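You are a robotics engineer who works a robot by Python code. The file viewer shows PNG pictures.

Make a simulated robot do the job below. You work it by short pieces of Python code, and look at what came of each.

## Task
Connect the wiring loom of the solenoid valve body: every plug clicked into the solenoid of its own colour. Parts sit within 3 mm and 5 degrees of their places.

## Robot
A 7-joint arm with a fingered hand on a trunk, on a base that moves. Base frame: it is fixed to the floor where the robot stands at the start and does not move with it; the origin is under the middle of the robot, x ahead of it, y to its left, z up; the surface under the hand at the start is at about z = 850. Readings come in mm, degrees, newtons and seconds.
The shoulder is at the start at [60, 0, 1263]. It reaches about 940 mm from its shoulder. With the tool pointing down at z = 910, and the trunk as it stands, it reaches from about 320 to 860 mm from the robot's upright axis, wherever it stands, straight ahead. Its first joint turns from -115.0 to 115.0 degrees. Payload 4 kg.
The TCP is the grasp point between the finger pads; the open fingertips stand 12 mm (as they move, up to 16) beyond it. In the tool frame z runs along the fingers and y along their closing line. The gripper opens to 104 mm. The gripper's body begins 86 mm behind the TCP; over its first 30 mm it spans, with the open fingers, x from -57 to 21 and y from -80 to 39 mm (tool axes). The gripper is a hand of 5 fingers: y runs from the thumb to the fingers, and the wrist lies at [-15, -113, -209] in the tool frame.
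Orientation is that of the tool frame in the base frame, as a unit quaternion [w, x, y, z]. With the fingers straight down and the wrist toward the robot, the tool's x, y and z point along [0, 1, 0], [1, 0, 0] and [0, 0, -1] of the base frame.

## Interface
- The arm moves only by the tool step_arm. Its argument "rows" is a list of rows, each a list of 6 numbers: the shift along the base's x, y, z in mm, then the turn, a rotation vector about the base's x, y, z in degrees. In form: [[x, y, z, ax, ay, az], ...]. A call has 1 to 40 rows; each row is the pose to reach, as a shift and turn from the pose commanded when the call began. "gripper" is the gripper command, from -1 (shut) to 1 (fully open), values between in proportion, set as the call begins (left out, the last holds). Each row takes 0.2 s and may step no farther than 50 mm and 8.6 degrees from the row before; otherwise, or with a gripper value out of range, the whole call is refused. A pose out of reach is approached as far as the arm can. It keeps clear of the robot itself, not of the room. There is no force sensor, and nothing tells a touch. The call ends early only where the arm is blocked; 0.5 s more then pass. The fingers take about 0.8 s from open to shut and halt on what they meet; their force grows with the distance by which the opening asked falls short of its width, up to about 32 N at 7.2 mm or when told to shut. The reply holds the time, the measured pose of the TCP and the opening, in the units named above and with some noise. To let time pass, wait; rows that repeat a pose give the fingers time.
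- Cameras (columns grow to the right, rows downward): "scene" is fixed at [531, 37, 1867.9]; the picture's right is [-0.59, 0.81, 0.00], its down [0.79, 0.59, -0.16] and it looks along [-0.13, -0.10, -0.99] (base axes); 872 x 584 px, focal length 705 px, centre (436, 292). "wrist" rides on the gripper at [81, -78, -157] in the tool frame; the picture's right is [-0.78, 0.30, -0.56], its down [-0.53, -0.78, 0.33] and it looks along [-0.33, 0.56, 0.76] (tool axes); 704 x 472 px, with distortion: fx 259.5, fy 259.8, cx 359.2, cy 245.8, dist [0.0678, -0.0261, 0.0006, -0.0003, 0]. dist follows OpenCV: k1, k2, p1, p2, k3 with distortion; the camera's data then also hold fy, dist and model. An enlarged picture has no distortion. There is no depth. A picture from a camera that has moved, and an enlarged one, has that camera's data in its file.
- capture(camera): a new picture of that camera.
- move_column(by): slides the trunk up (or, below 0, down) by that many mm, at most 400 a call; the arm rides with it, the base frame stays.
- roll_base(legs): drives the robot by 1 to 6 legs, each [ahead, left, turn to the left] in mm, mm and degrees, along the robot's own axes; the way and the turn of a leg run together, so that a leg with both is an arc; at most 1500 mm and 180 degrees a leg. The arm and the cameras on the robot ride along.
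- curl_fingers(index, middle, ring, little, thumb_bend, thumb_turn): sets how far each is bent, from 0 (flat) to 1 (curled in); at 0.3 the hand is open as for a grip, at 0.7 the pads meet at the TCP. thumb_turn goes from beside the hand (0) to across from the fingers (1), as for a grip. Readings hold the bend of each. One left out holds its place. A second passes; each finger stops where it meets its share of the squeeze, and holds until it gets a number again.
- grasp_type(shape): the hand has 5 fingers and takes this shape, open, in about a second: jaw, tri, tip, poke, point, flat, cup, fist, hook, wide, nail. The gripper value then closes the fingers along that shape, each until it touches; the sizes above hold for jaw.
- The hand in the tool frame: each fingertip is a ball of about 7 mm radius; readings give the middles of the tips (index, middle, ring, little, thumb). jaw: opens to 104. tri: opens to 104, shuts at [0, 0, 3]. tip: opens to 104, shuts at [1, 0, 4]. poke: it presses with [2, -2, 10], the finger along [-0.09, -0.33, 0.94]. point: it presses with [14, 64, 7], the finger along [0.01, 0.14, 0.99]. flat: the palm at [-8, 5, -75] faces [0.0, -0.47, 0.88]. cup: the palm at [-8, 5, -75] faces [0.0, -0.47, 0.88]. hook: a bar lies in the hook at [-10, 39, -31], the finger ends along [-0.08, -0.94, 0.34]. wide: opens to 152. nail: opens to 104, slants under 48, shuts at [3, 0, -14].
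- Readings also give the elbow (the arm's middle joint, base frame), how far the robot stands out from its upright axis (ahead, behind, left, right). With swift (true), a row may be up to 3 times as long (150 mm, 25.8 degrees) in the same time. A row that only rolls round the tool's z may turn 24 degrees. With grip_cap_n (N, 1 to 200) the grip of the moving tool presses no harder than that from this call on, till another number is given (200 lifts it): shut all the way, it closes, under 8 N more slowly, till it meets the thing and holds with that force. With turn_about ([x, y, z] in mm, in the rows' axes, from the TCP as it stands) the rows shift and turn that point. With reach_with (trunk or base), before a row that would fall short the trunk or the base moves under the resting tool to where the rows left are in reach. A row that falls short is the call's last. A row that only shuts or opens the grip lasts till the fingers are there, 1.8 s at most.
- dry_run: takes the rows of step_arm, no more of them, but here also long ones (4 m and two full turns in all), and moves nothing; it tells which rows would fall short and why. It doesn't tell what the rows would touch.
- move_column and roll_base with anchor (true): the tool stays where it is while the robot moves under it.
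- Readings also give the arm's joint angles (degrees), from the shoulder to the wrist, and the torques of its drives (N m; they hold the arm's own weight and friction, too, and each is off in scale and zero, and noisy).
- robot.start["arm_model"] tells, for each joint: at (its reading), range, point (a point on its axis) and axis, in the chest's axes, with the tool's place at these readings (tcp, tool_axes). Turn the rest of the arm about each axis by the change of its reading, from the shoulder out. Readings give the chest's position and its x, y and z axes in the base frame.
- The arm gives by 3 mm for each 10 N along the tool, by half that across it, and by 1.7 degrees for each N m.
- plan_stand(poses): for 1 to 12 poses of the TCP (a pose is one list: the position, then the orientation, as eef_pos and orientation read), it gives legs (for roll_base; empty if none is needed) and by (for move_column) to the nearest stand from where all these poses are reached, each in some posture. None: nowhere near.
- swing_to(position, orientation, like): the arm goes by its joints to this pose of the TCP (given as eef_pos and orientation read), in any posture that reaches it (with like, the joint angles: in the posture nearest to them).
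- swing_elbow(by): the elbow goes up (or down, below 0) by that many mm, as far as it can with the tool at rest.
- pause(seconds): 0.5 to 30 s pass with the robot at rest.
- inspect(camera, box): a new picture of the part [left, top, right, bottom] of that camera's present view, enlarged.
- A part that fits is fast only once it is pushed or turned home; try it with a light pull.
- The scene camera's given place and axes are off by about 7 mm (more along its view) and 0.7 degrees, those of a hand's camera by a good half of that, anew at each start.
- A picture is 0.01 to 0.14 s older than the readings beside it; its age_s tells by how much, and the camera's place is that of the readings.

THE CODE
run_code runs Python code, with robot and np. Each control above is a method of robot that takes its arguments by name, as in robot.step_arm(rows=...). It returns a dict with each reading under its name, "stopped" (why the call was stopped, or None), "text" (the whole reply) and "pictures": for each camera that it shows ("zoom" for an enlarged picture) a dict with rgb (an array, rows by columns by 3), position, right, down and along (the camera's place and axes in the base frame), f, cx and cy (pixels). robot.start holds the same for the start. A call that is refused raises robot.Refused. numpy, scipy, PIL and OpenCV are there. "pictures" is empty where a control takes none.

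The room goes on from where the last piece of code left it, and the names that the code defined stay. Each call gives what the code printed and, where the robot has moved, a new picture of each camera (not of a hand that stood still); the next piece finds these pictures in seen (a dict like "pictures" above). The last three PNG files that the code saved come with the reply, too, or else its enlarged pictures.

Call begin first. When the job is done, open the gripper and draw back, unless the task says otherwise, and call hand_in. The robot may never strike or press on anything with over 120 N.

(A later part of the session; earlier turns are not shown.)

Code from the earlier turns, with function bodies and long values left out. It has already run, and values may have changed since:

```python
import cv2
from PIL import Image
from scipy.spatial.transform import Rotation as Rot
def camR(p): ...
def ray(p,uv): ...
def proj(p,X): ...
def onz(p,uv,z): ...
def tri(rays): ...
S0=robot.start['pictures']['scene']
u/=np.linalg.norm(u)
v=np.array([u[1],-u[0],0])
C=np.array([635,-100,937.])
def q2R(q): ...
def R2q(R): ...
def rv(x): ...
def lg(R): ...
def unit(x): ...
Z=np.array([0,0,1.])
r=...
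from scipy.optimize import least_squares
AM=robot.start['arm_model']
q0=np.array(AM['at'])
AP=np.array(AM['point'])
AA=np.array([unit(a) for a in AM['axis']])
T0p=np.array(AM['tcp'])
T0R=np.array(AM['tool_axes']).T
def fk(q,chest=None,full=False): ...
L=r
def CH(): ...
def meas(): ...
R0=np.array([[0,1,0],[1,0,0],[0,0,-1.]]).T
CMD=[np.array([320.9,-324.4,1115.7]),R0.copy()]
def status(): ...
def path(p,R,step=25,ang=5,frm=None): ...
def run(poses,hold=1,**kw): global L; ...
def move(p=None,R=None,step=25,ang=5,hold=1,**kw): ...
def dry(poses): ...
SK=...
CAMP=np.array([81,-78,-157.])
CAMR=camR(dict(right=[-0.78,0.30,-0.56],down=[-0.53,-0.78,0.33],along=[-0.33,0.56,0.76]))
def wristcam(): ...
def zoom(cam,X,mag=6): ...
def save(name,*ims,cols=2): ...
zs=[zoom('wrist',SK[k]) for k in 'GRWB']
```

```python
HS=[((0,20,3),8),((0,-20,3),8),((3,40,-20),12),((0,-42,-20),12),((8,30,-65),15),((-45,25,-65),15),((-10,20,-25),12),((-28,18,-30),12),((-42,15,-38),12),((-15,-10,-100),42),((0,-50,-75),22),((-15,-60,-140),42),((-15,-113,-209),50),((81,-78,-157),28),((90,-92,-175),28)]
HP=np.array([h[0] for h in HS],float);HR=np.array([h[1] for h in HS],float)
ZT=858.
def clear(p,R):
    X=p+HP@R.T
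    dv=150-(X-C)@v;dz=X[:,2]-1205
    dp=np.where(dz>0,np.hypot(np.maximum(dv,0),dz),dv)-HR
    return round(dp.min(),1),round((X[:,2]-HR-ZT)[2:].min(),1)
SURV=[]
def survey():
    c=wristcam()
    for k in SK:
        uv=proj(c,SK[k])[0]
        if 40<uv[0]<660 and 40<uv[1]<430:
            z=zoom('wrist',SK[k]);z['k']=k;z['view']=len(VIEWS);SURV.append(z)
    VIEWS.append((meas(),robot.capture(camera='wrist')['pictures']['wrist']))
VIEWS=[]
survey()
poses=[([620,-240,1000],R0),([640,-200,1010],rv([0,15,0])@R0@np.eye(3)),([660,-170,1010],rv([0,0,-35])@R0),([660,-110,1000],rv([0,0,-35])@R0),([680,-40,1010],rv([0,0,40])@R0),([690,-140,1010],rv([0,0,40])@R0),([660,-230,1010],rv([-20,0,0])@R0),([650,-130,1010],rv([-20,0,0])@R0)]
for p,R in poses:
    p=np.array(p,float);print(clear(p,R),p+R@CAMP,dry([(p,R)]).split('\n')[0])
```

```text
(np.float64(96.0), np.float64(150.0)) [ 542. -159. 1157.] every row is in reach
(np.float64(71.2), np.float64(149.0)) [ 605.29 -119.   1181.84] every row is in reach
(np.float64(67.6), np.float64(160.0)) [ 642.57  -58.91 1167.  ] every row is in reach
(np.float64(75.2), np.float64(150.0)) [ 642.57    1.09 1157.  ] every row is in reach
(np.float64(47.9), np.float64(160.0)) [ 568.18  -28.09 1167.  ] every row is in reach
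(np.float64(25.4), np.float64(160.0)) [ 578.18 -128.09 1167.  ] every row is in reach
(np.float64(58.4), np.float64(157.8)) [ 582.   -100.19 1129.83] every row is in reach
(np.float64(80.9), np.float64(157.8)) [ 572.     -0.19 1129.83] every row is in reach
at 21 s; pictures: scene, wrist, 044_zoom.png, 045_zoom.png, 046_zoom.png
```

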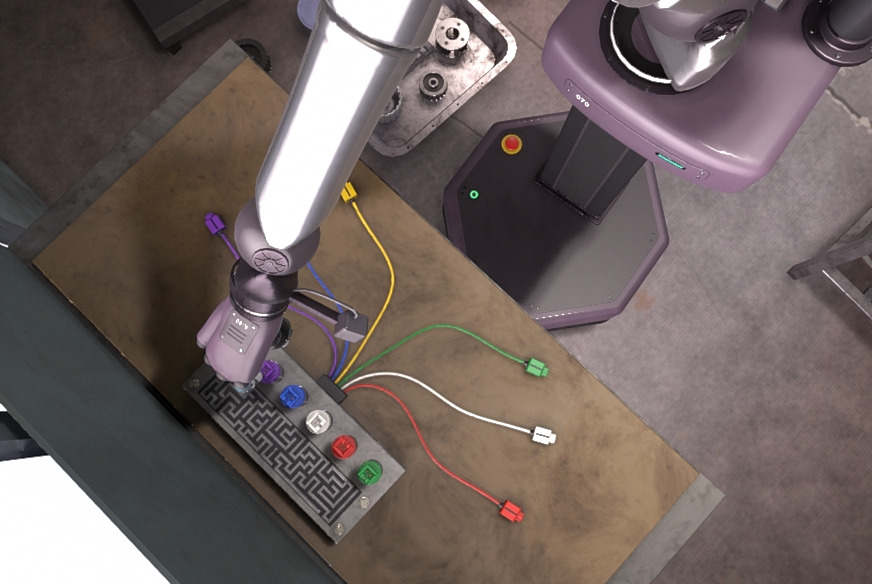

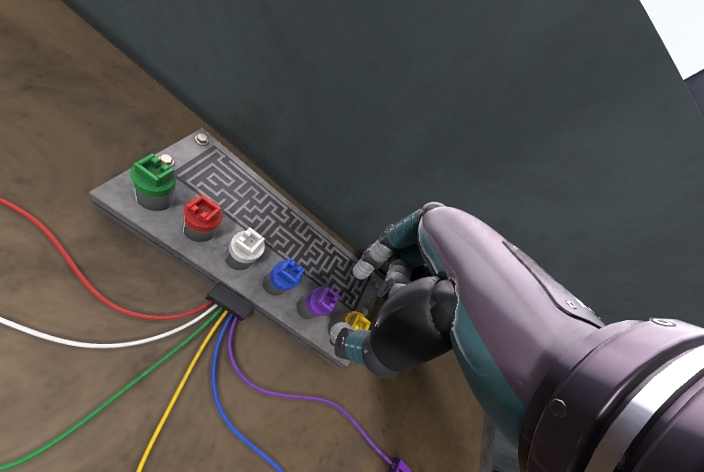

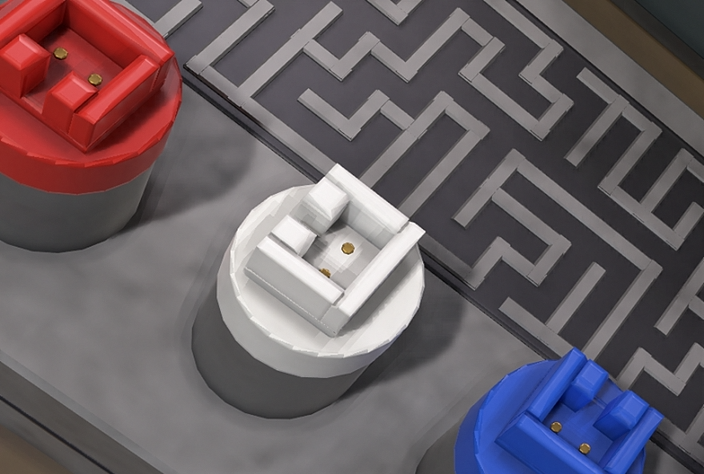

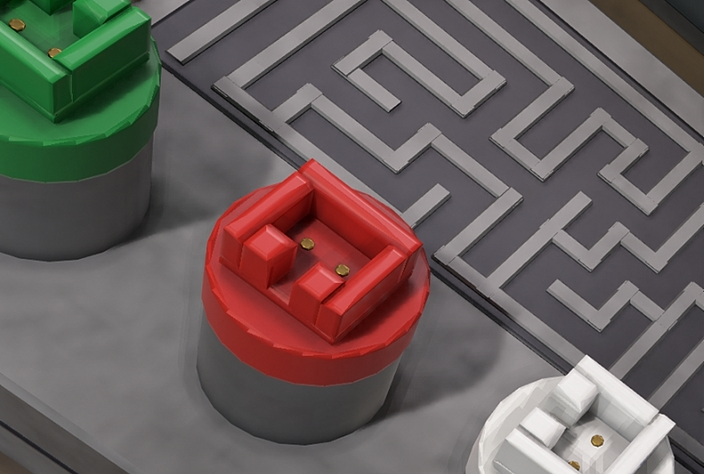

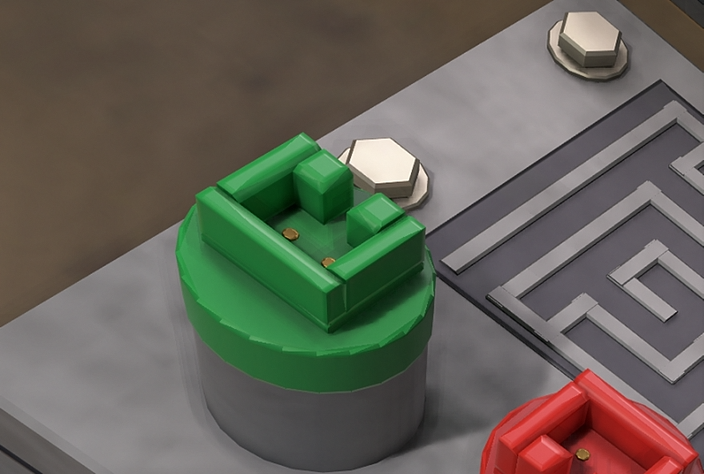

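```python
poses=[([620,-240,1000],R0),([640,-260,1010],rv([0,15,0])@R0),([650,-190,1010],rv([0,0,-35])@R0),([650,-110,1000],rv([0,0,-35])@R0),([650,-40,1010],rv([0,0,40])@R0),([650,-170,1010],rv([0,0,40])@R0),([660,-230,1010],rv([-20,0,0])@R0),([650,-130,1010],rv([-20,0,0])@R0),([650,-300,1020],rv([0,0,-35])@R0)]
for p,R in poses:
    if not move(p,R,hold=2): break
    status();survey()
save('a',*[cv2.resize(w['rgb'],(469,315)) for _,w in VIEWS[1:]],cols=3)
```

```text
t 22.3 pos [ 618.1 -239.1  997.9] err [-1.9  0.9 -2.1] [ 0.08  0.08 -0.08] grip 36.1 q [40.8, 54.4, 16.2, 85.7, 36.1, 12.1, -68.5] stop None
t 23.5 pos [ 638.5 -259.6 1010.2] err [-1.5  0.4  0.2] [ 0.08  0.19 -0.01] grip 36.1 q [23.2, 59.6, -8.4, 65.2, 27.7, 38.5, -45.5] stop None
t 25.8 pos [ 649.3 -188.8 1011.3] err [-0.7  1.2  1.3] [ 0.05  0.15 -0.08] grip 36.1 q [-3.0, 54.7, -27.5, 87.3, 39.3, 9.0, -9.0] stop None
t 27.2 pos [ 649.6 -108.5 1001.3] err [-0.4  1.5  1.3] [-0.    0.26 -0.08] grip 36.1 q [-17.5, 56.9, -34.8, 90.5, 41.2, 9.2, 0.6] stop None
t 31.0 pos [ 649.2  -39.3 1010. ] err [-0.8  0.7  0. ] [-0.2  -0.16 -0.05] grip 36.1 q [37.1, 60.0, 37.1, 82.6, 1.4, 23.6, -63.3] stop None
t 33.3 pos [ 651.  -168.9 1007.6] err [ 1.   1.1 -2.4] [-0.2  -0.16 -0.05] grip 36.1 q [47.3, 65.6, 38.3, 70.6, 1.4, 36.8, -74.3] stop None
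t 36.1 pos [ 659.2 -228.2 1009.8] err [-0.8  1.8 -0.2] [-0.03 -0.04 -0.24] grip 36.1 q [15.0, 53.1, -6.5, 85.3, 12.2, 0.5, -35.7] stop None
t 37.9 pos [ 649.4 -128.  1011.3] err [-0.6  2.   1.3] [-0.04 -0.03 -0.16] grip 36.1 q [-4.8, 50.8, -18.4, 93.3, 19.3, -1.9, -28.1] stop None
t 40.2 pos [ 651.3 -298.1 1019.2] err [ 1.3  1.9 -0.8] [0.15 0.21 0.03] grip 36.1 q [15.7, 56.1, -17.8, 77.4, 30.1, 13.0, -13.4] stop None
at 40 s; pictures: scene, wrist, a.png
```

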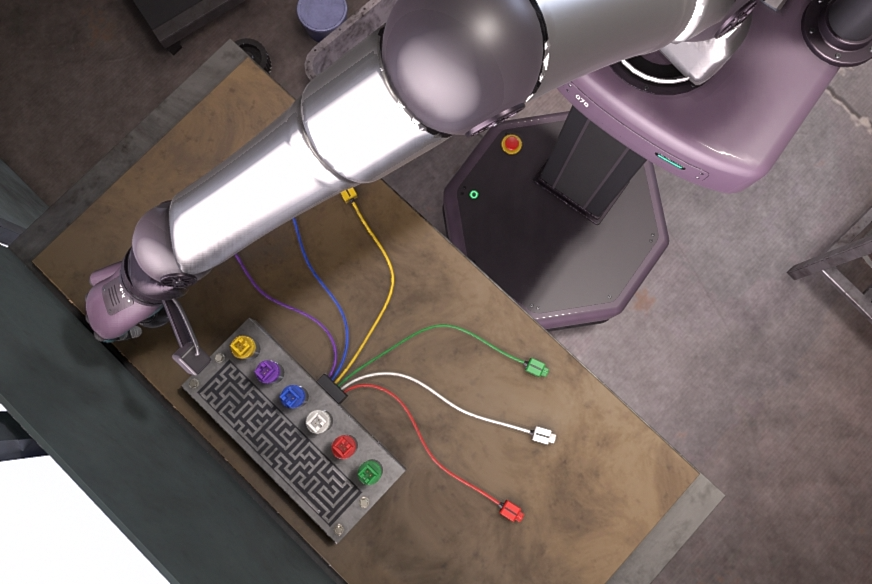

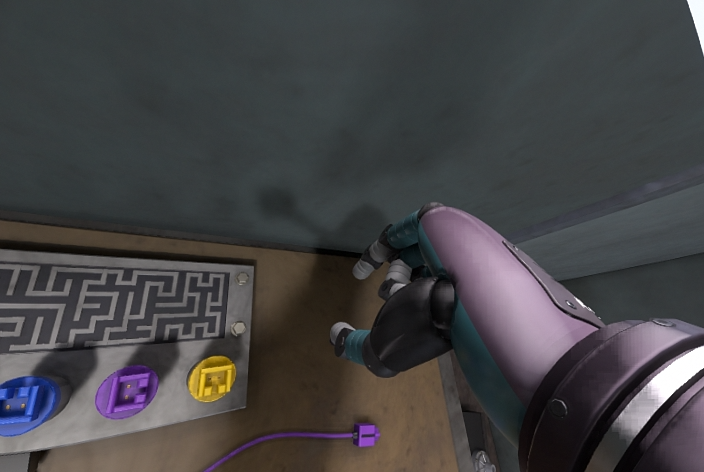

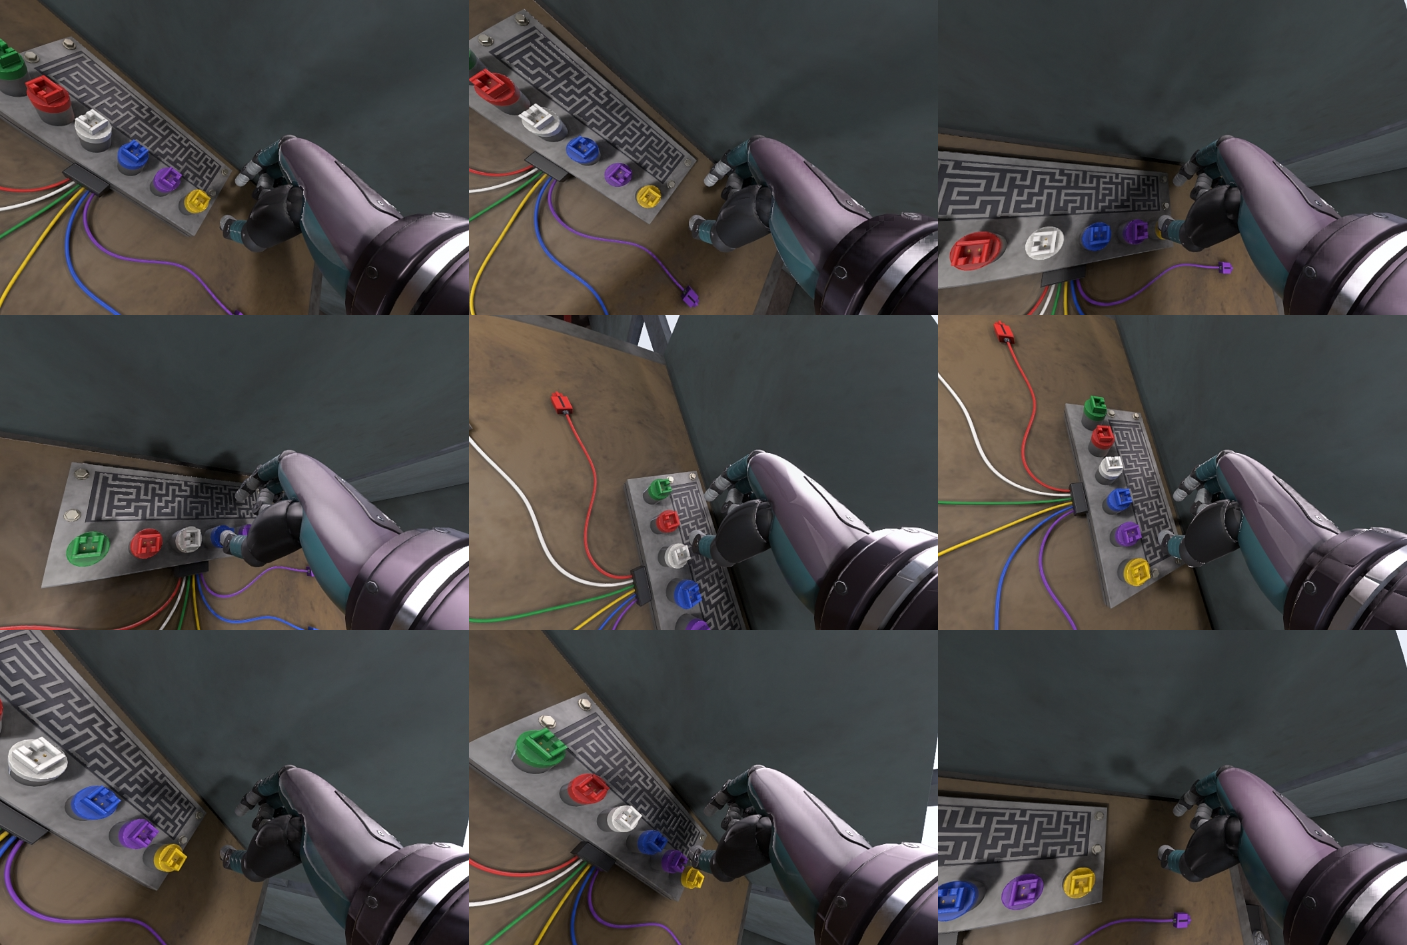

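```python
def pins(z,X):
    im=z['rgb'];hsv=cv2.cvtColor(cv2.GaussianBlur(im,(3,3),0),cv2.COLOR_RGB2HSV)
    uv=proj(z,X)[0];sc=z['f']/((X-z['position'])@camR(z)[:,2])
    m=((hsv[...,0]>=10)&(hsv[...,0]<=24)&(hsv[...,1]>90)&(hsv[...,2]>50)).astype(np.uint8)
    m=cv2.morphologyEx(m,cv2.MORPH_CLOSE,np.ones((3,3)))
    n,lab,st,ce=cv2.connectedComponentsWithStats(m)
    out=[]
    for i in range(1,n):
        a=st[i,4]/sc**2
        if 1.5<a<7 and np.linalg.norm(ce[i]-uv)<11*sc and max(st[i,2:4])<4.5*sc: out.append((ce[i],a))
    return out
crops=[]
for z in SURV:
    X=SK[z['k']]-[0,0,7];z['pins']=pins(z,X)
    im=z['rgb'].copy()
    for c,a in z['pins']: cv2.circle(im,tuple(int(round(x)) for x in c),2,(255,0,255),-1)
    uv=proj(z,X)[0].astype(int);im=cv2.copyMakeBorder(im,200,200,200,200,0)[uv[1]+120:uv[1]+280,uv[0]+120:uv[0]+280].copy()
    cv2.putText(im,f"{z['view']}{z['k']}",(2,14),0,0.5,(255,255,255),1)
    crops.append(im)
save('a',*crops,cols=9)
```

```text
at 40 s; pictures: a.png
```

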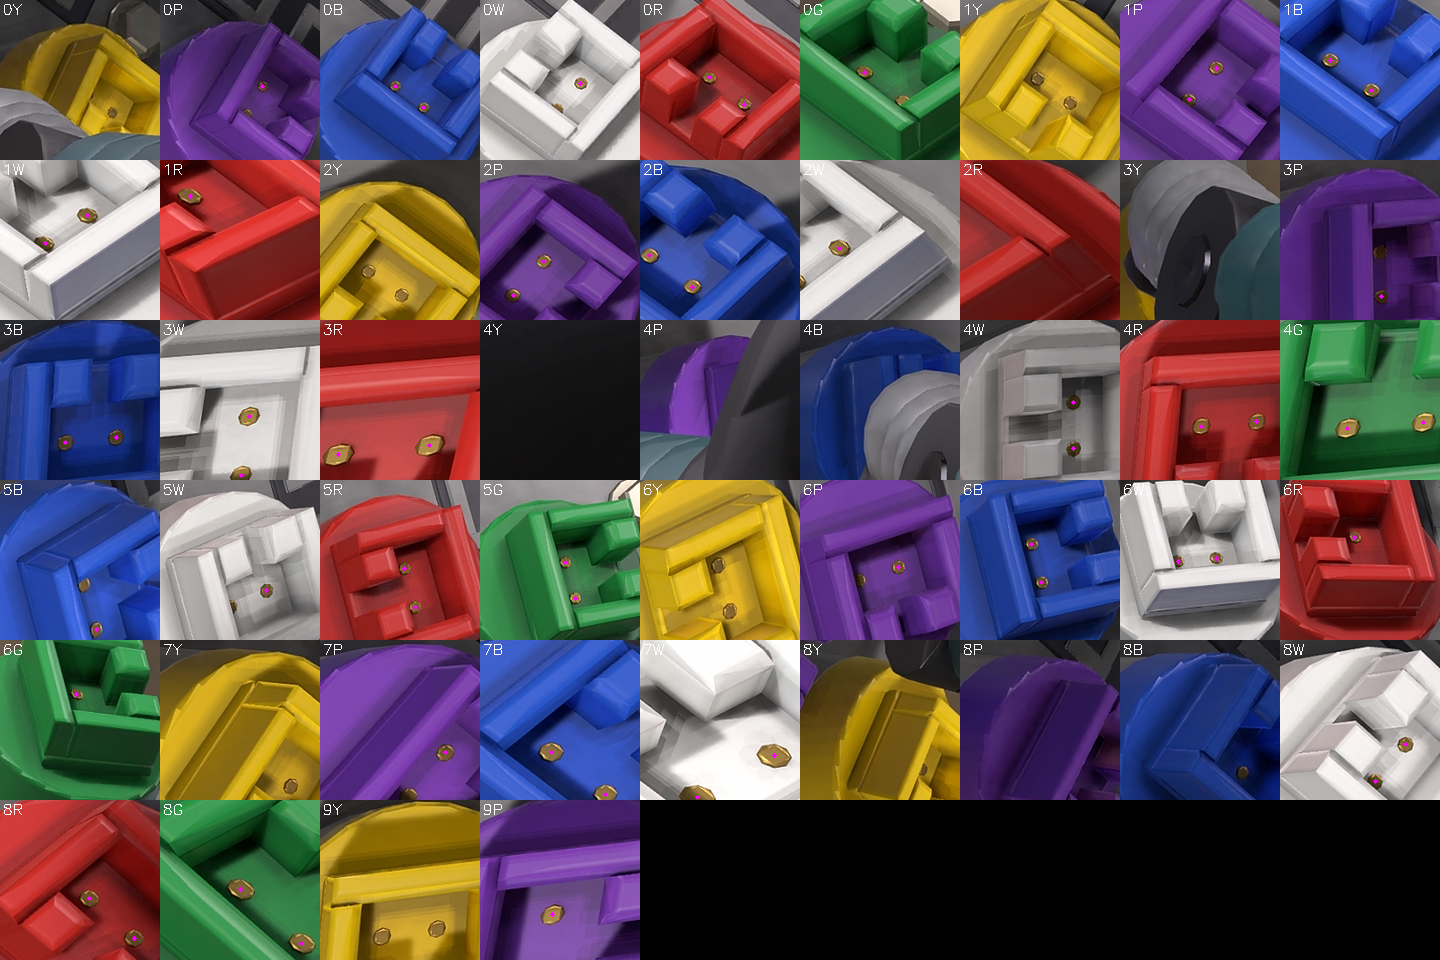

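```python
Ms=[];Ps=[]
for (p,R),w in VIEWS:
    Ms.append(R.T@camR(w));Ps.append(R.T@(w['position']-p))
CAMR=Rot.from_matrix(Ms).mean().as_matrix();CAMP=np.mean(Ps,0);print(CAMR,CAMP,np.std(Ps,0))
KD={'Y':-v,'P':-u,'B':v,'W':u,'R':-v,'G':v}
def pinp(z,X,Rc,pc):
    c=(np.atleast_2d(X)-pc)@Rc;return np.c_[z['f']*c[:,0]/c[:,2]+z['cx'],z['f']*c[:,1]/c[:,2]+z['cy']]
KS='YPBWRG'
def unpack(x):
    return x[:3],x[3:6],x[6:24].reshape(6,3),x[24:30],x[30],x[31:].reshape(-1,6)
def camof(z,dm,dr,dv=None):
    Rc=camR(z);pc=z['position']+Rc@dm;Rc=Rc@rv(dr)
    if dv is not None:
        tp=z['tcp'][0];Rv=rv(dv[3:]);pc=tp+Rv@(pc-tp)+dv[:3];Rc=Rv@Rc
    return Rc,pc
def pinsX(k,S,yaw,hp):
    i=KS.index(k);w=rv([0,0,yaw[i]])@np.cross(Z,KD[k]);return np.array([S[i]+hp*w,S[i]-hp*w])
OBS=[]
def resid(x,sp=0.7,sr=0.1):
    dm,dr,S,yaw,hp,DV=unpack(x);out=[]
    for z,j,c in OBS:
        Rc,pc=camof(z,dm,dr,DV[z['view']])
        out+=list((pinp(z,pinsX(z['k'],S,yaw,hp)[j],Rc,pc)[0]-c)/0.8)
    return np.r_[out,(DV[:,:3]/sp).ravel(),(DV[:,3:]/sr).ravel(),dm/5,dr/0.6,(S-S_init).ravel()/20,yaw/5]
S_init=np.array([SK[k]-[0,0,7] for k in KS])
x=np.r_[np.zeros(6),S_init.ravel(),np.zeros(6),3,np.zeros(6*len(VIEWS))]
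for z in SURV:
    if len(z['pins'])==2 and min(a for _,a in z['pins'])>0.75*max(a for _,a in z['pins']):
        P=pinp(z,pinsX(z['k'],S_init,np.zeros(6),3),camR(z),z['position'])
        a,b=z['pins'][0][0],z['pins'][1][0]
        if (P[0]-P[1])@(a-b)<0:a,b=b,a
        OBS+=[(z,0,a),(z,1,b)]
sol=least_squares(resid,x,loss='soft_l1');x=sol.x
dm,dr,S,yaw,hp,DV=unpack(x);print(len(OBS),dm,dr,'\n',S,yaw,hp,'\n',DV,np.abs(resid(x)[:2*len(OBS)]).mean())
```

```text
[[-0.78 -0.54 -0.33]
 [ 0.3  -0.78  0.56]
 [-0.56  0.33  0.76]] [  80.49  -77.72 -157.18] [0.75 0.87 0.65]
46 [ 2.62 -2.94 -2.2 ] [-0.07  0.13  0.19] 
 [[ 619.6  -218.    930.  ]
 [ 622.57 -171.8   943.17]
 [ 628.69 -125.26  943.24]
 [ 634.9   -78.92  943.37]
 [ 641.09  -32.53  943.26]
 [ 647.32   13.89  943.28]] [ 0.   -0.24 -0.36 -0.33 -0.4  -0.29] 2.9771417596428473 
 [[ 0.26  0.67  0.04  0.02 -0.01 -0.01]
 [-1.63 -0.19 -0.35 -0.03  0.01  0.06]
 [ 0.73 -0.46  0.09 -0.01 -0.01 -0.02]
 [-0.1  -0.44 -0.43 -0.02 -0.   -0.06]
 [-0.49  0.02  0.16 -0.    0.01  0.05]
 [ 0.31  0.31  0.07  0.   -0.01  0.01]
 [-0.57 -0.29  0.14 -0.01  0.01  0.04]
 [ 0.05  1.07  0.07  0.03 -0.   -0.03]
 [ 0.16 -0.87 -0.01 -0.01 -0.01 -0.01]
 [ 0.44  0.46  0.05  0.01 -0.01 -0.02]] 0.20262771913274258
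at 40 s; pictures: none, as the robot has not moved
```

```python
for i,((p,R),w) in enumerate(VIEWS):
    print(i,R.T@(w['position']-p)-CAMP,[tuple((z['position']-w['position']).round(1).tolist()) for z in SURV if z['view']==i])
print(L['eef_pos'])
for i in range(3):
    L=robot.pause(seconds=0.5);print(L['t'],L['eef_pos'],L['orientation'],L['chest position'],robot.capture(camera='wrist')['pictures']['wrist']['position'])
move(CMD[0]+[0,0,20],hold=0);status()
for i in range(4):
    L=robot.pause(seconds=0.5);print(L['t'],L['eef_pos'],L['orientation'],L['chest position'],robot.capture(camera='wrist')['pictures']['wrist']['position'])
```

```text
0 [-0.08 -0.21  0.8 ] [(0.0, 0.0, 0.0), (0.0, 0.0, 0.0), (0.0, 0.0, 0.0), (0.0, 0.0, 0.0), (0.0, 0.0, 0.0), (0.0, 0.0, 0.0)]
1 [ 0.82  1.18 -1.5 ] [(0.0, 0.0, 0.0), (0.0, 0.0, 0.0), (0.0, 0.0, 0.0), (0.0, 0.0, 0.0), (0.0, 0.0, 0.0)]
2 [ 1.04 -1.03  0.45] [(0.0, 0.0, 0.0), (0.0, 0.0, 0.0), (0.0, 0.0, 0.0), (0.0, 0.0, 0.0), (0.0, 0.0, 0.0)]
3 [0.19 0.63 0.22] [(0.0, 0.0, 0.0), (0.0, 0.0, 0.0), (0.0, 0.0, 0.0), (0.0, 0.0, 0.0), (0.0, 0.0, 0.0)]
4 [0.25 1.84 0.44] [(0.0, 0.0, 0.0), (0.0, 0.0, 0.0), (0.0, 0.0, 0.0), (0.0, 0.0, 0.0), (0.0, 0.0, 0.0), (0.0, 0.0, 0.0)]
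5 [-0.23 -0.45 -0.27] [(0.0, 0.0, 0.0), (0.0, 0.0, 0.0), (0.0, 0.0, 0.0), (0.0, 0.0, 0.0)]
6 [ 0.55 -0.44 -0.48] [(0.0, 0.0, 0.0), (0.0, 0.0, 0.0), (0.0, 0.0, 0.0), (0.0, 0.0, 0.0), (0.0, 0.0, 0.0), (0.0, 0.0, 0.0)]
7 [-1.22 -0.33  0.7 ] [(0.0, 0.0, 0.0), (0.0, 0.0, 0.0), (0.0, 0.0, 0.0), (0.0, 0.0, 0.0)]
8 [ 0.03 -0.78 -0.19] [(0.0, 0.0, 0.0), (0.0, 0.0, 0.0), (0.0, 0.0, 0.0), (0.0, 0.0, 0.0), (0.0, 0.0, 0.0), (0.0, 0.0, 0.0)]
9 [-1.38 -0.41 -0.17] [(0.0, 0.0, 0.0), (0.0, 0.0, 0.0)]
[651.3, -298.1, 1019.2]
40.7 [651.3, -298.4, 1019.2] [-0.001, 0.887, 0.462, 0.0] [2.3, -0.6, 1262.2] [ 633.3 -189.  1176.8]
41.2 [651.3, -298.3, 1019.2] [-0.001, 0.887, 0.462, 0.0] [2.3, -0.6, 1262.2] [ 633.2 -188.9 1176.8]
41.7 [651.4, -298.3, 1019.3] [-0.001, 0.887, 0.462, 0.0] [2.3, -0.6, 1262.2] [ 633.3 -188.9 1176.8]
t 42.5 pos [ 651.4 -298.9 1039.7] err [ 1.4  1.1 -0.3] [0.1  0.05 0.03] grip 36.1 q [14.2, 54.3, -20.4, 77.6, 32.4, 15.3, -14.7] stop None
43.0 [651.2, -299.3, 1039.8] [-0.001, 0.887, 0.462, 0.0] [2.7, 0.2, 1262.5] [ 634.1 -188.  1197.4]
43.5 [651.2, -299.3, 1039.8] [-0.001, 0.887, 0.462, 0.0] [2.7, 0.2, 1262.5] [ 634.1 -187.9 1197.4]
44.0 [651.2, -299.3, 1039.8] [-0.001, 0.887, 0.462, 0.0] [2.7, 0.2, 1262.5] [ 634.1 -187.9 1197.3]
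44.5 [651.2, -299.3, 1039.8] [-0.001, 0.887, 0.462, 0.0] [2.7, 0.2, 1262.5] [ 634.1 -187.9 1197.3]
at 44 s; pictures: scene, wrist
```

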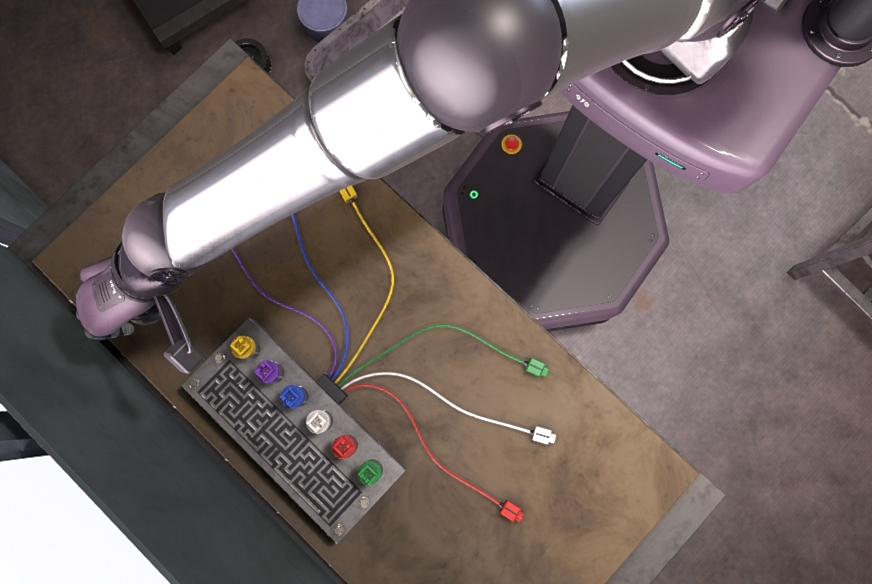

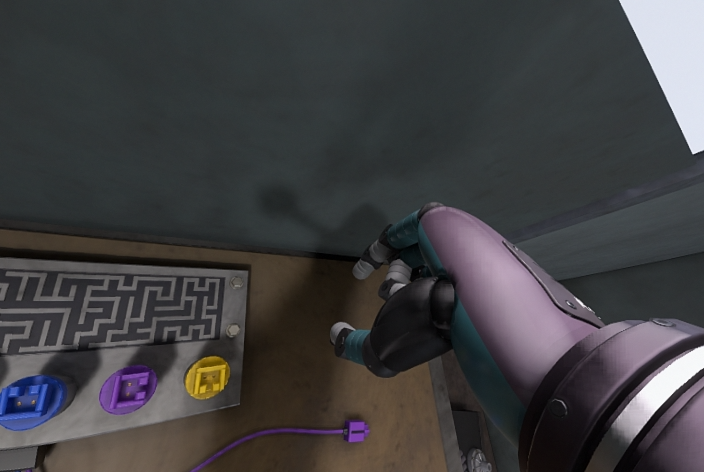

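```python
DM,DR=dm.copy(),dr.copy()
dS=(S[5]-S[1])/4;print(dS,np.linalg.norm(dS))
u=unit([dS[0],dS[1],0]);v=np.array([u[1],-u[0],0]);print(u,v)
KD={'Y':-v,'P':-u,'B':v,'W':u,'R':-v,'G':v}
PIN={k:np.r_[(S[1:].mean(0)+dS*(i-3))[:2],943.27] for i,k in enumerate(KS)};print(PIN)
for z in SURV: z['Rc'],z['pc']=camof(z,DM,DR,DV[z['view']])
def pj(z,X): return pinp(z,X,z['Rc'],z['pc'])
def rect(z,O,ex,ey,half=16,s=12):
    n=int(2*half*s);g=(np.arange(n)+0.5)/s-half
    X=O+g[None,:,None]*ex-g[:,None,None]*ey
    uv=pj(z,X.reshape(-1,3)).reshape(n,n,2).astype(np.float32)
    return cv2.remap(z['rgb'],uv[...,0],uv[...,1],cv2.INTER_CUBIC)
def grid(im,half=16,s=12,d=2):
    im=im.copy();o=im.copy()
    for t in np.arange(-half,half+.1,d):
        c=int(round((t+half)*s-0.5));col=(255,255,255) if t%10==0 else (0,0,0)
        cv2.line(o,(c,0),(c,im.shape[0]),col,1);cv2.line(o,(0,c),(im.shape[1],c),col,1)
    return cv2.addWeighted(im,0.75,o,0.25,0)
sel=[z for z in SURV if (z['view'],z['k']) in [(0,'R'),(5,'R'),(6,'R'),(3,'R'),(4,'R'),(8,'R'),(4,'G'),(2,'B')]]
ims=[grid(rect(z,PIN[z['k']]+[0,0,7],np.cross(KD[z['k']],Z),KD[z['k']])) for z in sel]
save('a',*ims,cols=4)
```

```text
[ 6.19 46.42  0.03] 46.831436389697835
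[0.13 0.99 0.  ] [ 0.99 -0.13  0.  ]
{'Y': array([ 616.35, -218.19,  943.27]), 'P': array([ 622.54, -171.77,  943.27]), 'B': array([ 628.73, -125.35,  943.27]), 'W': array([634.91, -78.92, 943.27]), 'R': array([641.1 , -32.5 , 943.27]), 'G': array([647.28,  13.92, 943.27])}
at 44 s; pictures: a.png
```

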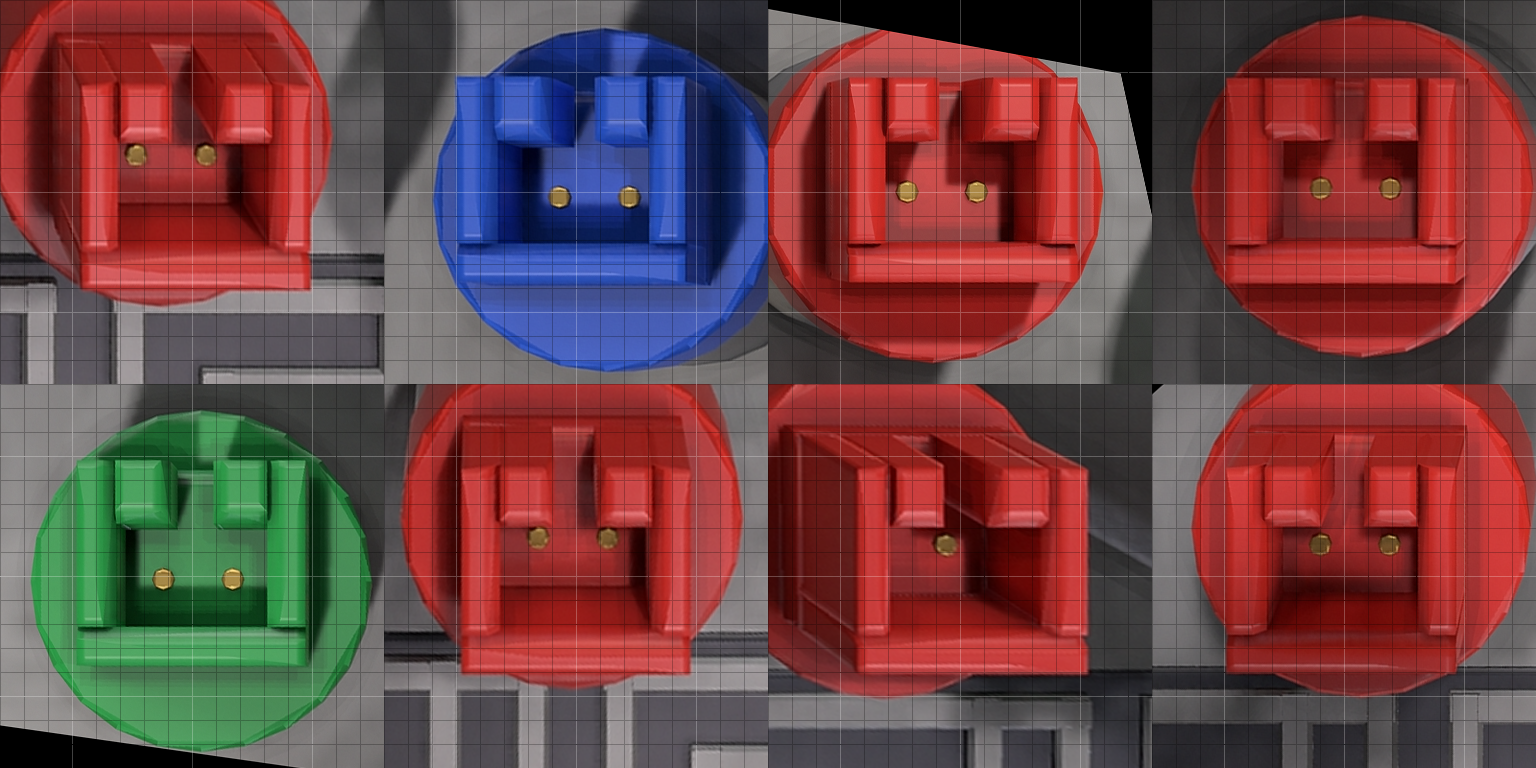

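```python
PL={'Y':np.array([354,-255,875.]),'B':np.array([409,-332,875.]),'P':np.array([509,-380,875.]),'G':np.array([402,118,875.]),'W':np.array([473,178,875.]),'R':np.array([582,201,875.])}
def fix(z):
    if z['cam']=='wrist': z['Rc'],z['pc']=camof(z,DM,DR)
    else:
        z['Rc'],z['pc']=SCN
    return z
SCN=(camR(S0),S0['position'])
_zoom=zoom
def wristcam():
    p,R=meas();Rc=R@CAMR;pc=p+R@CAMP+Rc@DM;Rc=Rc@rv(DR)
    return dict(position=pc,right=Rc[:,0],down=Rc[:,1],along=Rc[:,2],f=259.5,fy=259.8,cx=359.2,cy=245.8,dist=np.array([0.0678,-0.0261,0.0006,-0.0003,0]))
def zoom(cam,X,mag=6): return fix(_zoom(cam,X,mag))
PV=[]
def psurvey(keys):
    c=wristcam();n=len(VIEWS)
    for k in keys:
        uv=proj(c,PL[k])[0]
        if 40<uv[0]<660 and 40<uv[1]<430:
            z=zoom('wrist',PL[k]);z['k']=k;z['view']=n;PV.append(z)
    VIEWS.append((meas(),robot.capture(camera='wrist')['pictures']['wrist']))
move([560,-330,1030],R0)
for p,R in [([500,-420,950],R0),([400,-350,950],R0),([420,-300,950],rv([0,0,40])@R0)]:
    print(dry([(np.array(p,float),R)]).split('\n')[0])
    if not move(p,R,hold=3): break
    status();psurvey('YBP')
save('a',*[z['rgb'][36:436,127:577] for z in PV],cols=3);print([(z['view'],z['k']) for z in PV])
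```

```text
every row is in reach
t 49.6 pos [ 498.7 -419.   948.6] err [-1.3  1.  -1.4] [-0.    0.    0.08] grip 36.1 q [70.3, 66.8, 28.2, 76.2, 17.4, 22.0, -77.9] stop None
every row is in reach
t 51.4 pos [ 400.3 -349.2  949.2] err [ 0.3  0.8 -0.8] [-0.    0.    0.08] grip 36.1 q [87.1, 61.1, 37.4, 102.3, 15.8, 9.0, -86.4] stop None
every row is in reach
t 53.8 pos [ 419.  -298.3  948.2] err [-1.   1.7 -1.8] [0.05 0.1  0.1 ] grip 36.1 q [80.8, 64.6, 38.3, 92.2, 3.7, 36.3, -103.1] stop None
[(10, 'B'), (10, 'P'), (11, 'Y'), (11, 'B'), (11, 'P'), (12, 'Y'), (12, 'B'), (12, 'P')]
at 54 s; pictures: scene, wrist, a.png
```

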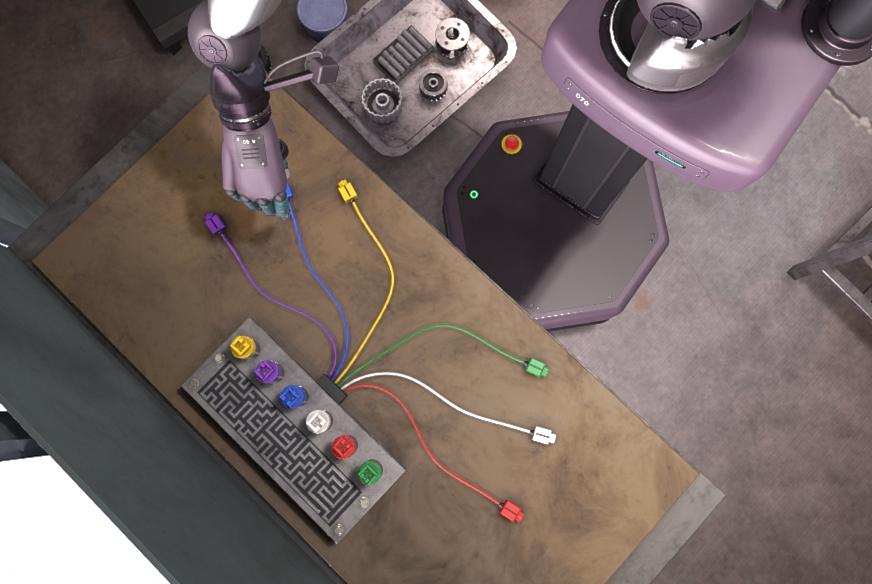

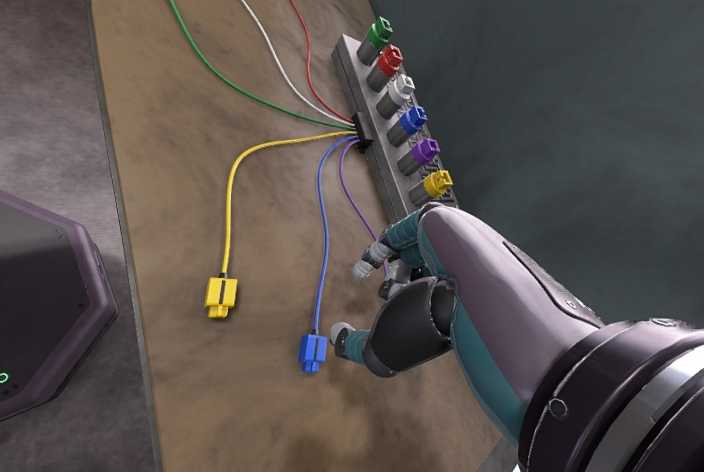

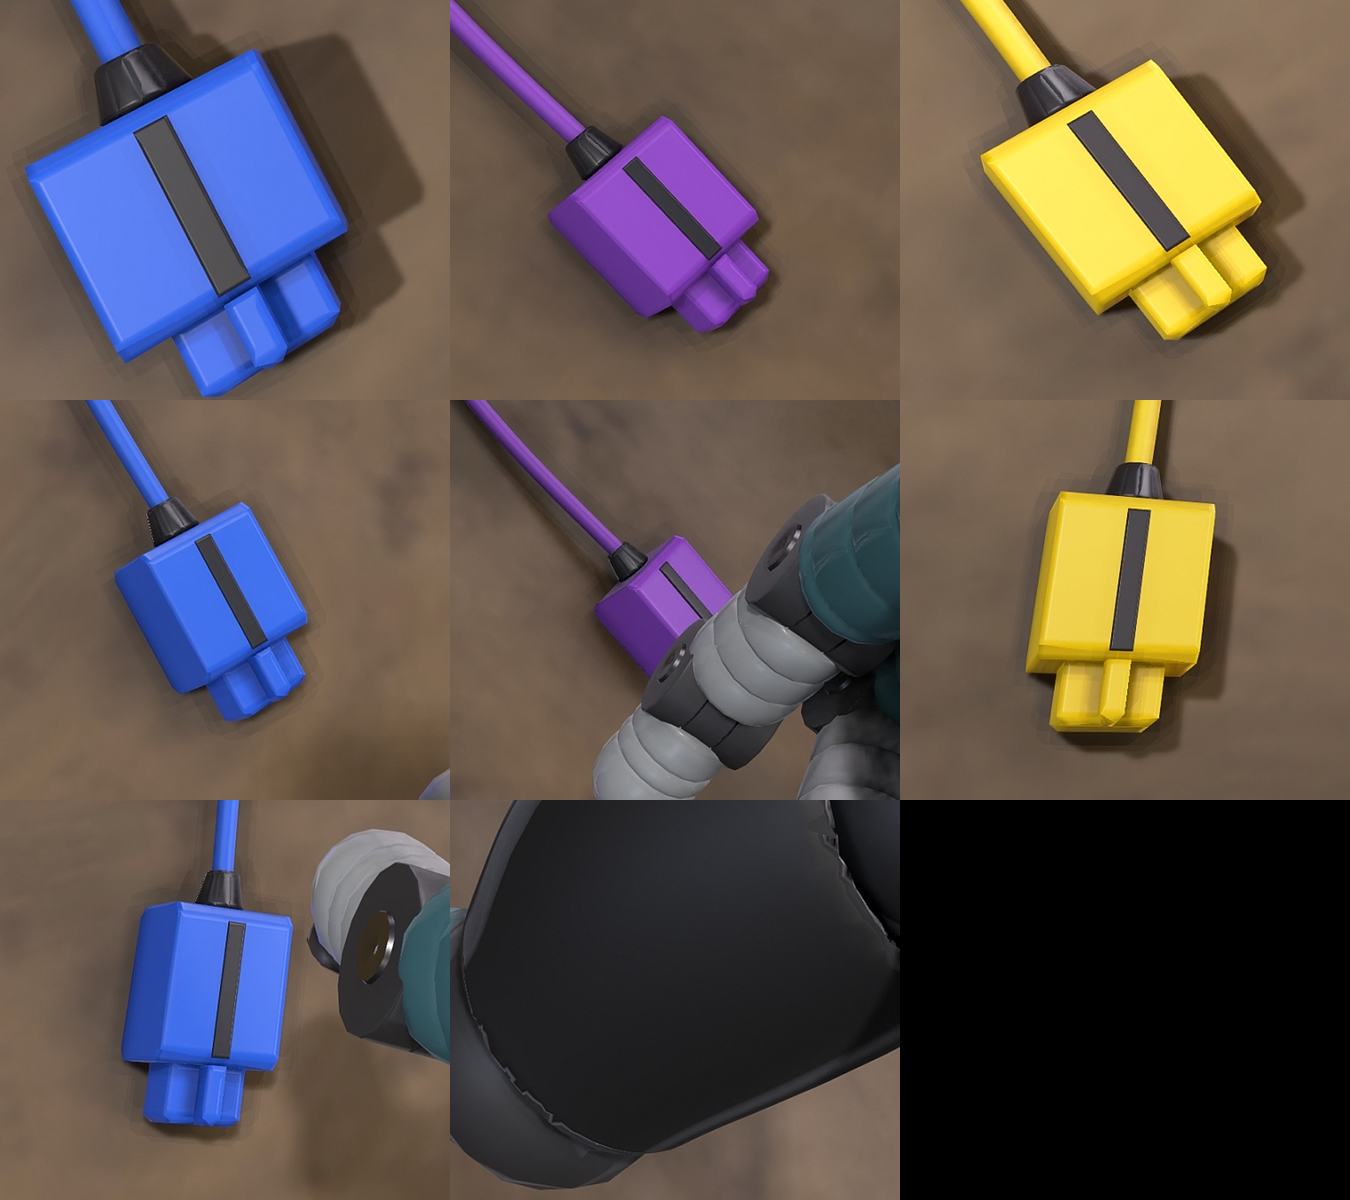

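```python
def zray(z,uv):
    d=z['Rc']@np.array([(uv[0]-z['cx'])/z['f'],(uv[1]-z['cy'])/z['f'],1]);return z['pc'],unit(d)
def zon(z,uv,h):
    o,d=zray(z,uv);return o+d*(h-o[2])/d[2]
def T(i,x,y): return zray(PV[i],(x-(i%3)*450+127,y-(i//3)*400+36))
for nm,obs in [('B bl',[(0,134,131),(3,195,540),(6,226,922)]),('B br',[(0,166,115),(3,211,534),(6,245,924)]),('B fl',[(0,219,295),(3,251,648),(6,212,1057)]),('B fr',[(0,250,278),(3,267,641),(6,230,1058)]),
 ('Y bl',[(2,1068,123),(5,1128,509)]),('Y br',[(2,1092,110),(5,1150,510)]),('Y fl',[(2,1166,251),(5,1110,649)]),('Y fr',[(2,1189,236),(5,1134,651)]),('P bl',[(1,623,167),(4,659,567)])]:
    X,e=tri([T(*o) for o in obs]);print(nm,X,np.round(e,2))
```

```text
B bl [ 412.76 -321.91  879.02] [0.08 0.69 0.64]
B br [ 414.87 -323.51  879.79] [0.01 0.47 0.47]
B fl [ 402.38 -337.57  879.2 ] [0.09 0.32 0.25]
B fr [ 404.47 -339.1   879.84] [0.06 0.21 0.22]
Y bl [ 358.64 -244.49  876.37] [0.61 0.61]
Y br [ 360.74 -245.86  878.17] [0.6 0.6]
Y fl [ 350.3  -261.74  877.88] [0.49 0.49]
Y fr [ 352.99 -262.91  876.64] [0.38 0.38]
P bl [ 508.32 -370.77  880.31] [0.15 0.15]
at 54 s; pictures: none, as the robot has not moved
```

```python
def stripe(i,pts,h=879.3):
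    P=np.array([zon(PV[i],(x-(i%3)*450+127,y-(i//3)*400+36),h) for x,y in pts])
    a=unit(P[2]+P[3]-P[0]-P[1]);return P.mean(0),a,np.linalg.norm(P[2]+P[3]-P[0]-P[1])/2,np.linalg.norm(P[1]+P[3]-P[0]-P[2])/2
D={0:[(134,131),(166,115),(219,295),(250,278)],3:[(195,540),(211,534),(251,648),(267,641)],6:[(226,922),(245,924),(212,1057),(230,1058)],2:[(1068,123),(1092,110),(1166,251),(1189,236)],5:[(1128,509),(1150,510),(1110,649),(1134,651)],1:[(623,167),(638,156),(708,259),(721,248)]}
ims=[]
for i,pts in D.items():
    c,a,l,w=stripe(i,pts);print(i,c,a,l,w,PV[i]['pc']-c)
    ims.append(grid(rect(PV[i],c,np.cross(a,Z),a,half=22,s=11),half=22,s=11))
save('a',*ims,cols=3)
```

```text
0 [ 408.57 -330.56  879.3 ] [-0.55 -0.83  0.  ] 18.818118458263623 2.5988589637149686 [ 15.17  -7.45 230.4 ]
3 [ 409.09 -330.73  879.3 ] [-0.57 -0.82  0.  ] 18.771353108930636 2.8350497414684086 [-84.05  63.32 230.5 ]
6 [ 408.31 -330.37  879.3 ] [-0.54 -0.84  0.  ] 18.73816196942031 3.0340615604913377 [-99.68  44.76 232.  ]
2 [ 355.8  -254.19  879.3 ] [-0.43 -0.9   0.  ] 18.750886900405888 2.6539625290845588 [-30.76 -13.22 230.5 ]
5 [ 354.86 -253.7   879.3 ] [-0.42 -0.91  0.  ] 18.815739038285955 2.7664552277525263 [-46.22 -31.9  232.  ]
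1 [ 506.84 -380.41  879.3 ] [-0.33 -0.94  0.  ] 18.673732675753488 2.7427432560254092 [-83.1  42.4 230.4]
at 54 s; pictures: a.png
```

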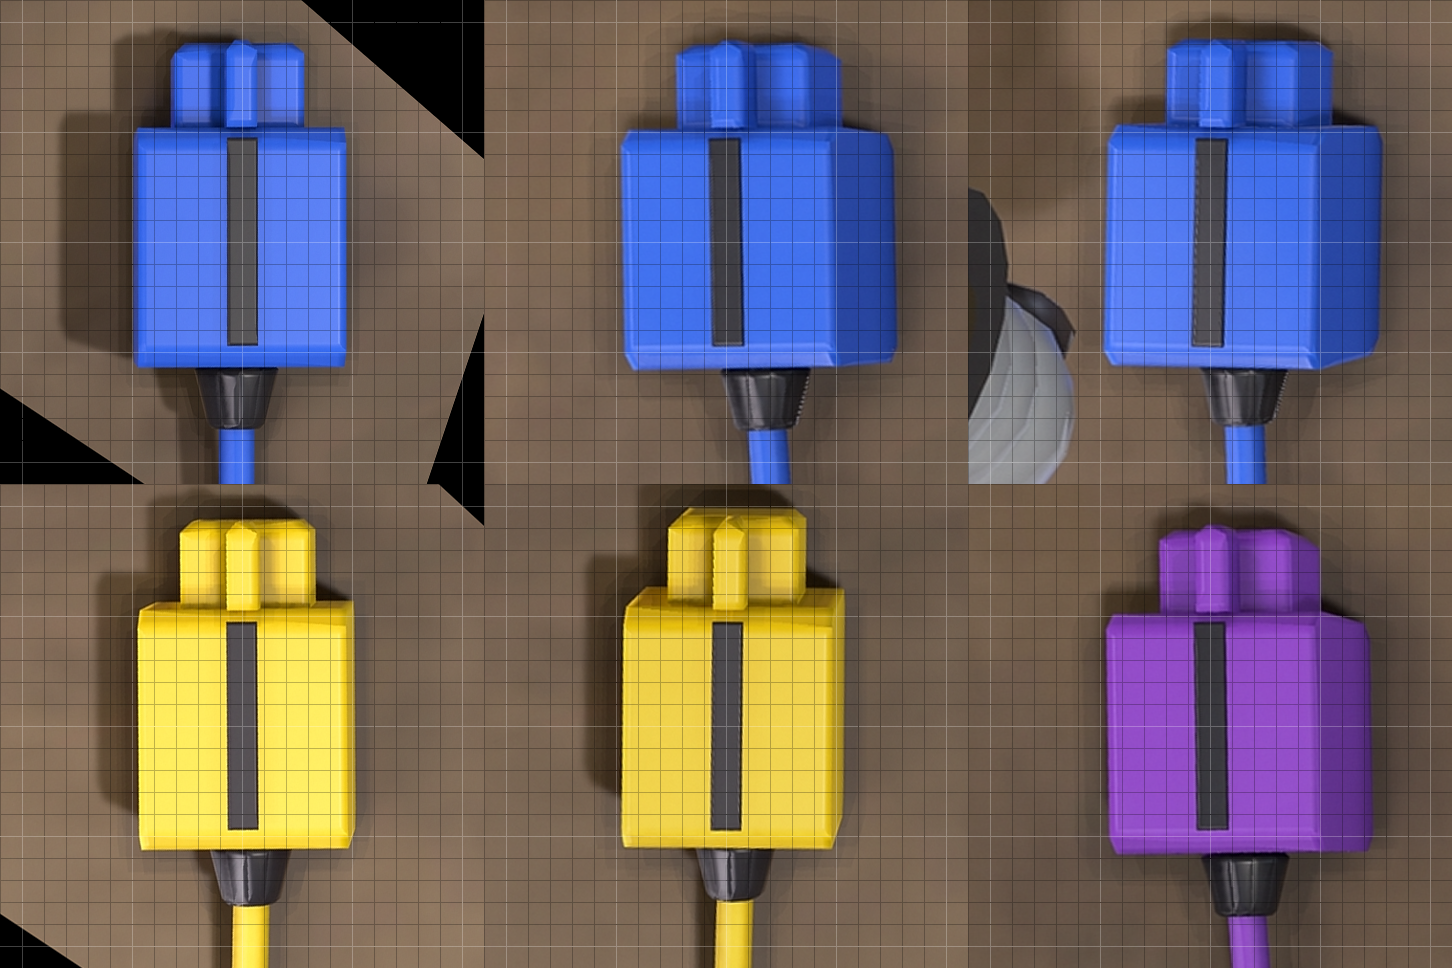

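```python
ZT=864.5
def frame(x,z):
    z=unit(z);x=unit(np.array(x)-z*(z@np.array(x)));return np.c_[x,np.cross(z,x),z]
move([450,-200,1100],R0,gripper=-0.62)
Ra=frame([0,0,1],[0.8,0.6,0])
print(dry([(np.array([640,0,1150.]),Ra)]))
print(clear(np.array([640,0,1150.]),Ra))
```

```text
every row is in reach
fingertips at the last pose, as now bent (base frame): [[653.0, -10.0, 1150.0], [600.0, -24.0, 1141.0], [591.0, -26.0, 1125.0], [586.0, -29.0, 1114.0], [631.0, 18.0, 1150.0]]
(np.float64(132.5), np.float64(220.5))
at 56 s; pictures: scene, wrist
```

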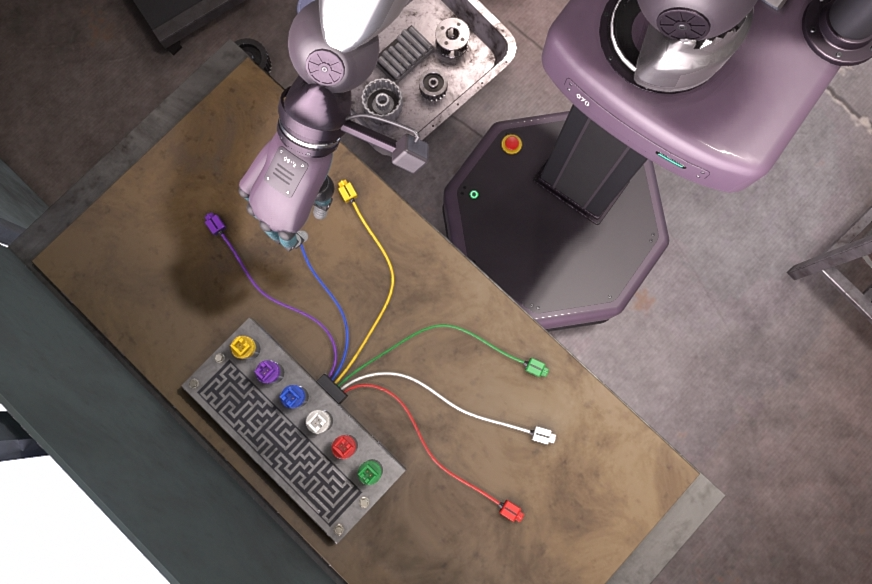

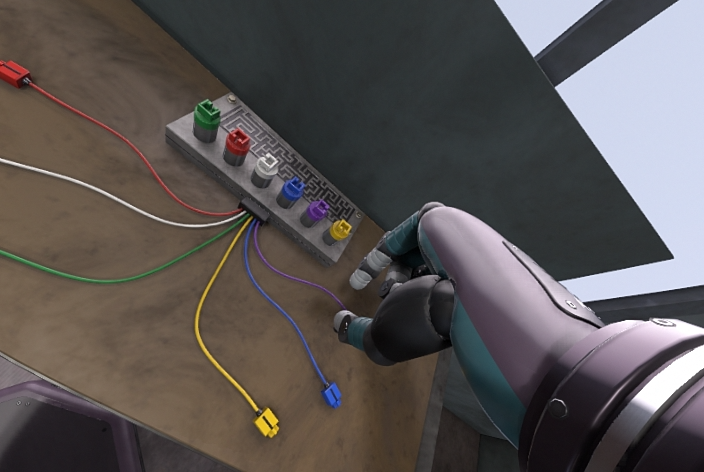

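```python
move([620,30,1150],Ra,hold=3);status()
p,R=meas()
HV=[]
def handview():
    p,R=meas()
    z1=zoom('scene',p+R@[0,0,-25],mag=4);z2=zoom('scene',p+R@[0,-50,-110],mag=1.6)
    HV.append((p,R,z1,z2,L['fingertips']));return z1,z2
z1,z2=handview()
def tips(z,p,R,ft):
    im=z['rgb'].copy()
    for t in ft:
        cv2.circle(im,tuple(pj(z,p+R@np.array(t))[0].round().astype(int)),3,(255,0,0),-1)
    return im
save('a',tips(z1,p,R,L['fingertips']),z2,cols=1)
```

```text
t 63.0 pos [ 618.7   30.3 1149.5] err [-1.3  0.3 -0.5] [-0.2   0.36  0.15] grip 18.1 q [65.7, 110.0, 76.2, 120.7, -24.5, -57.6, 0.9] stop None
at 63 s; pictures: scene, wrist, a.png
```

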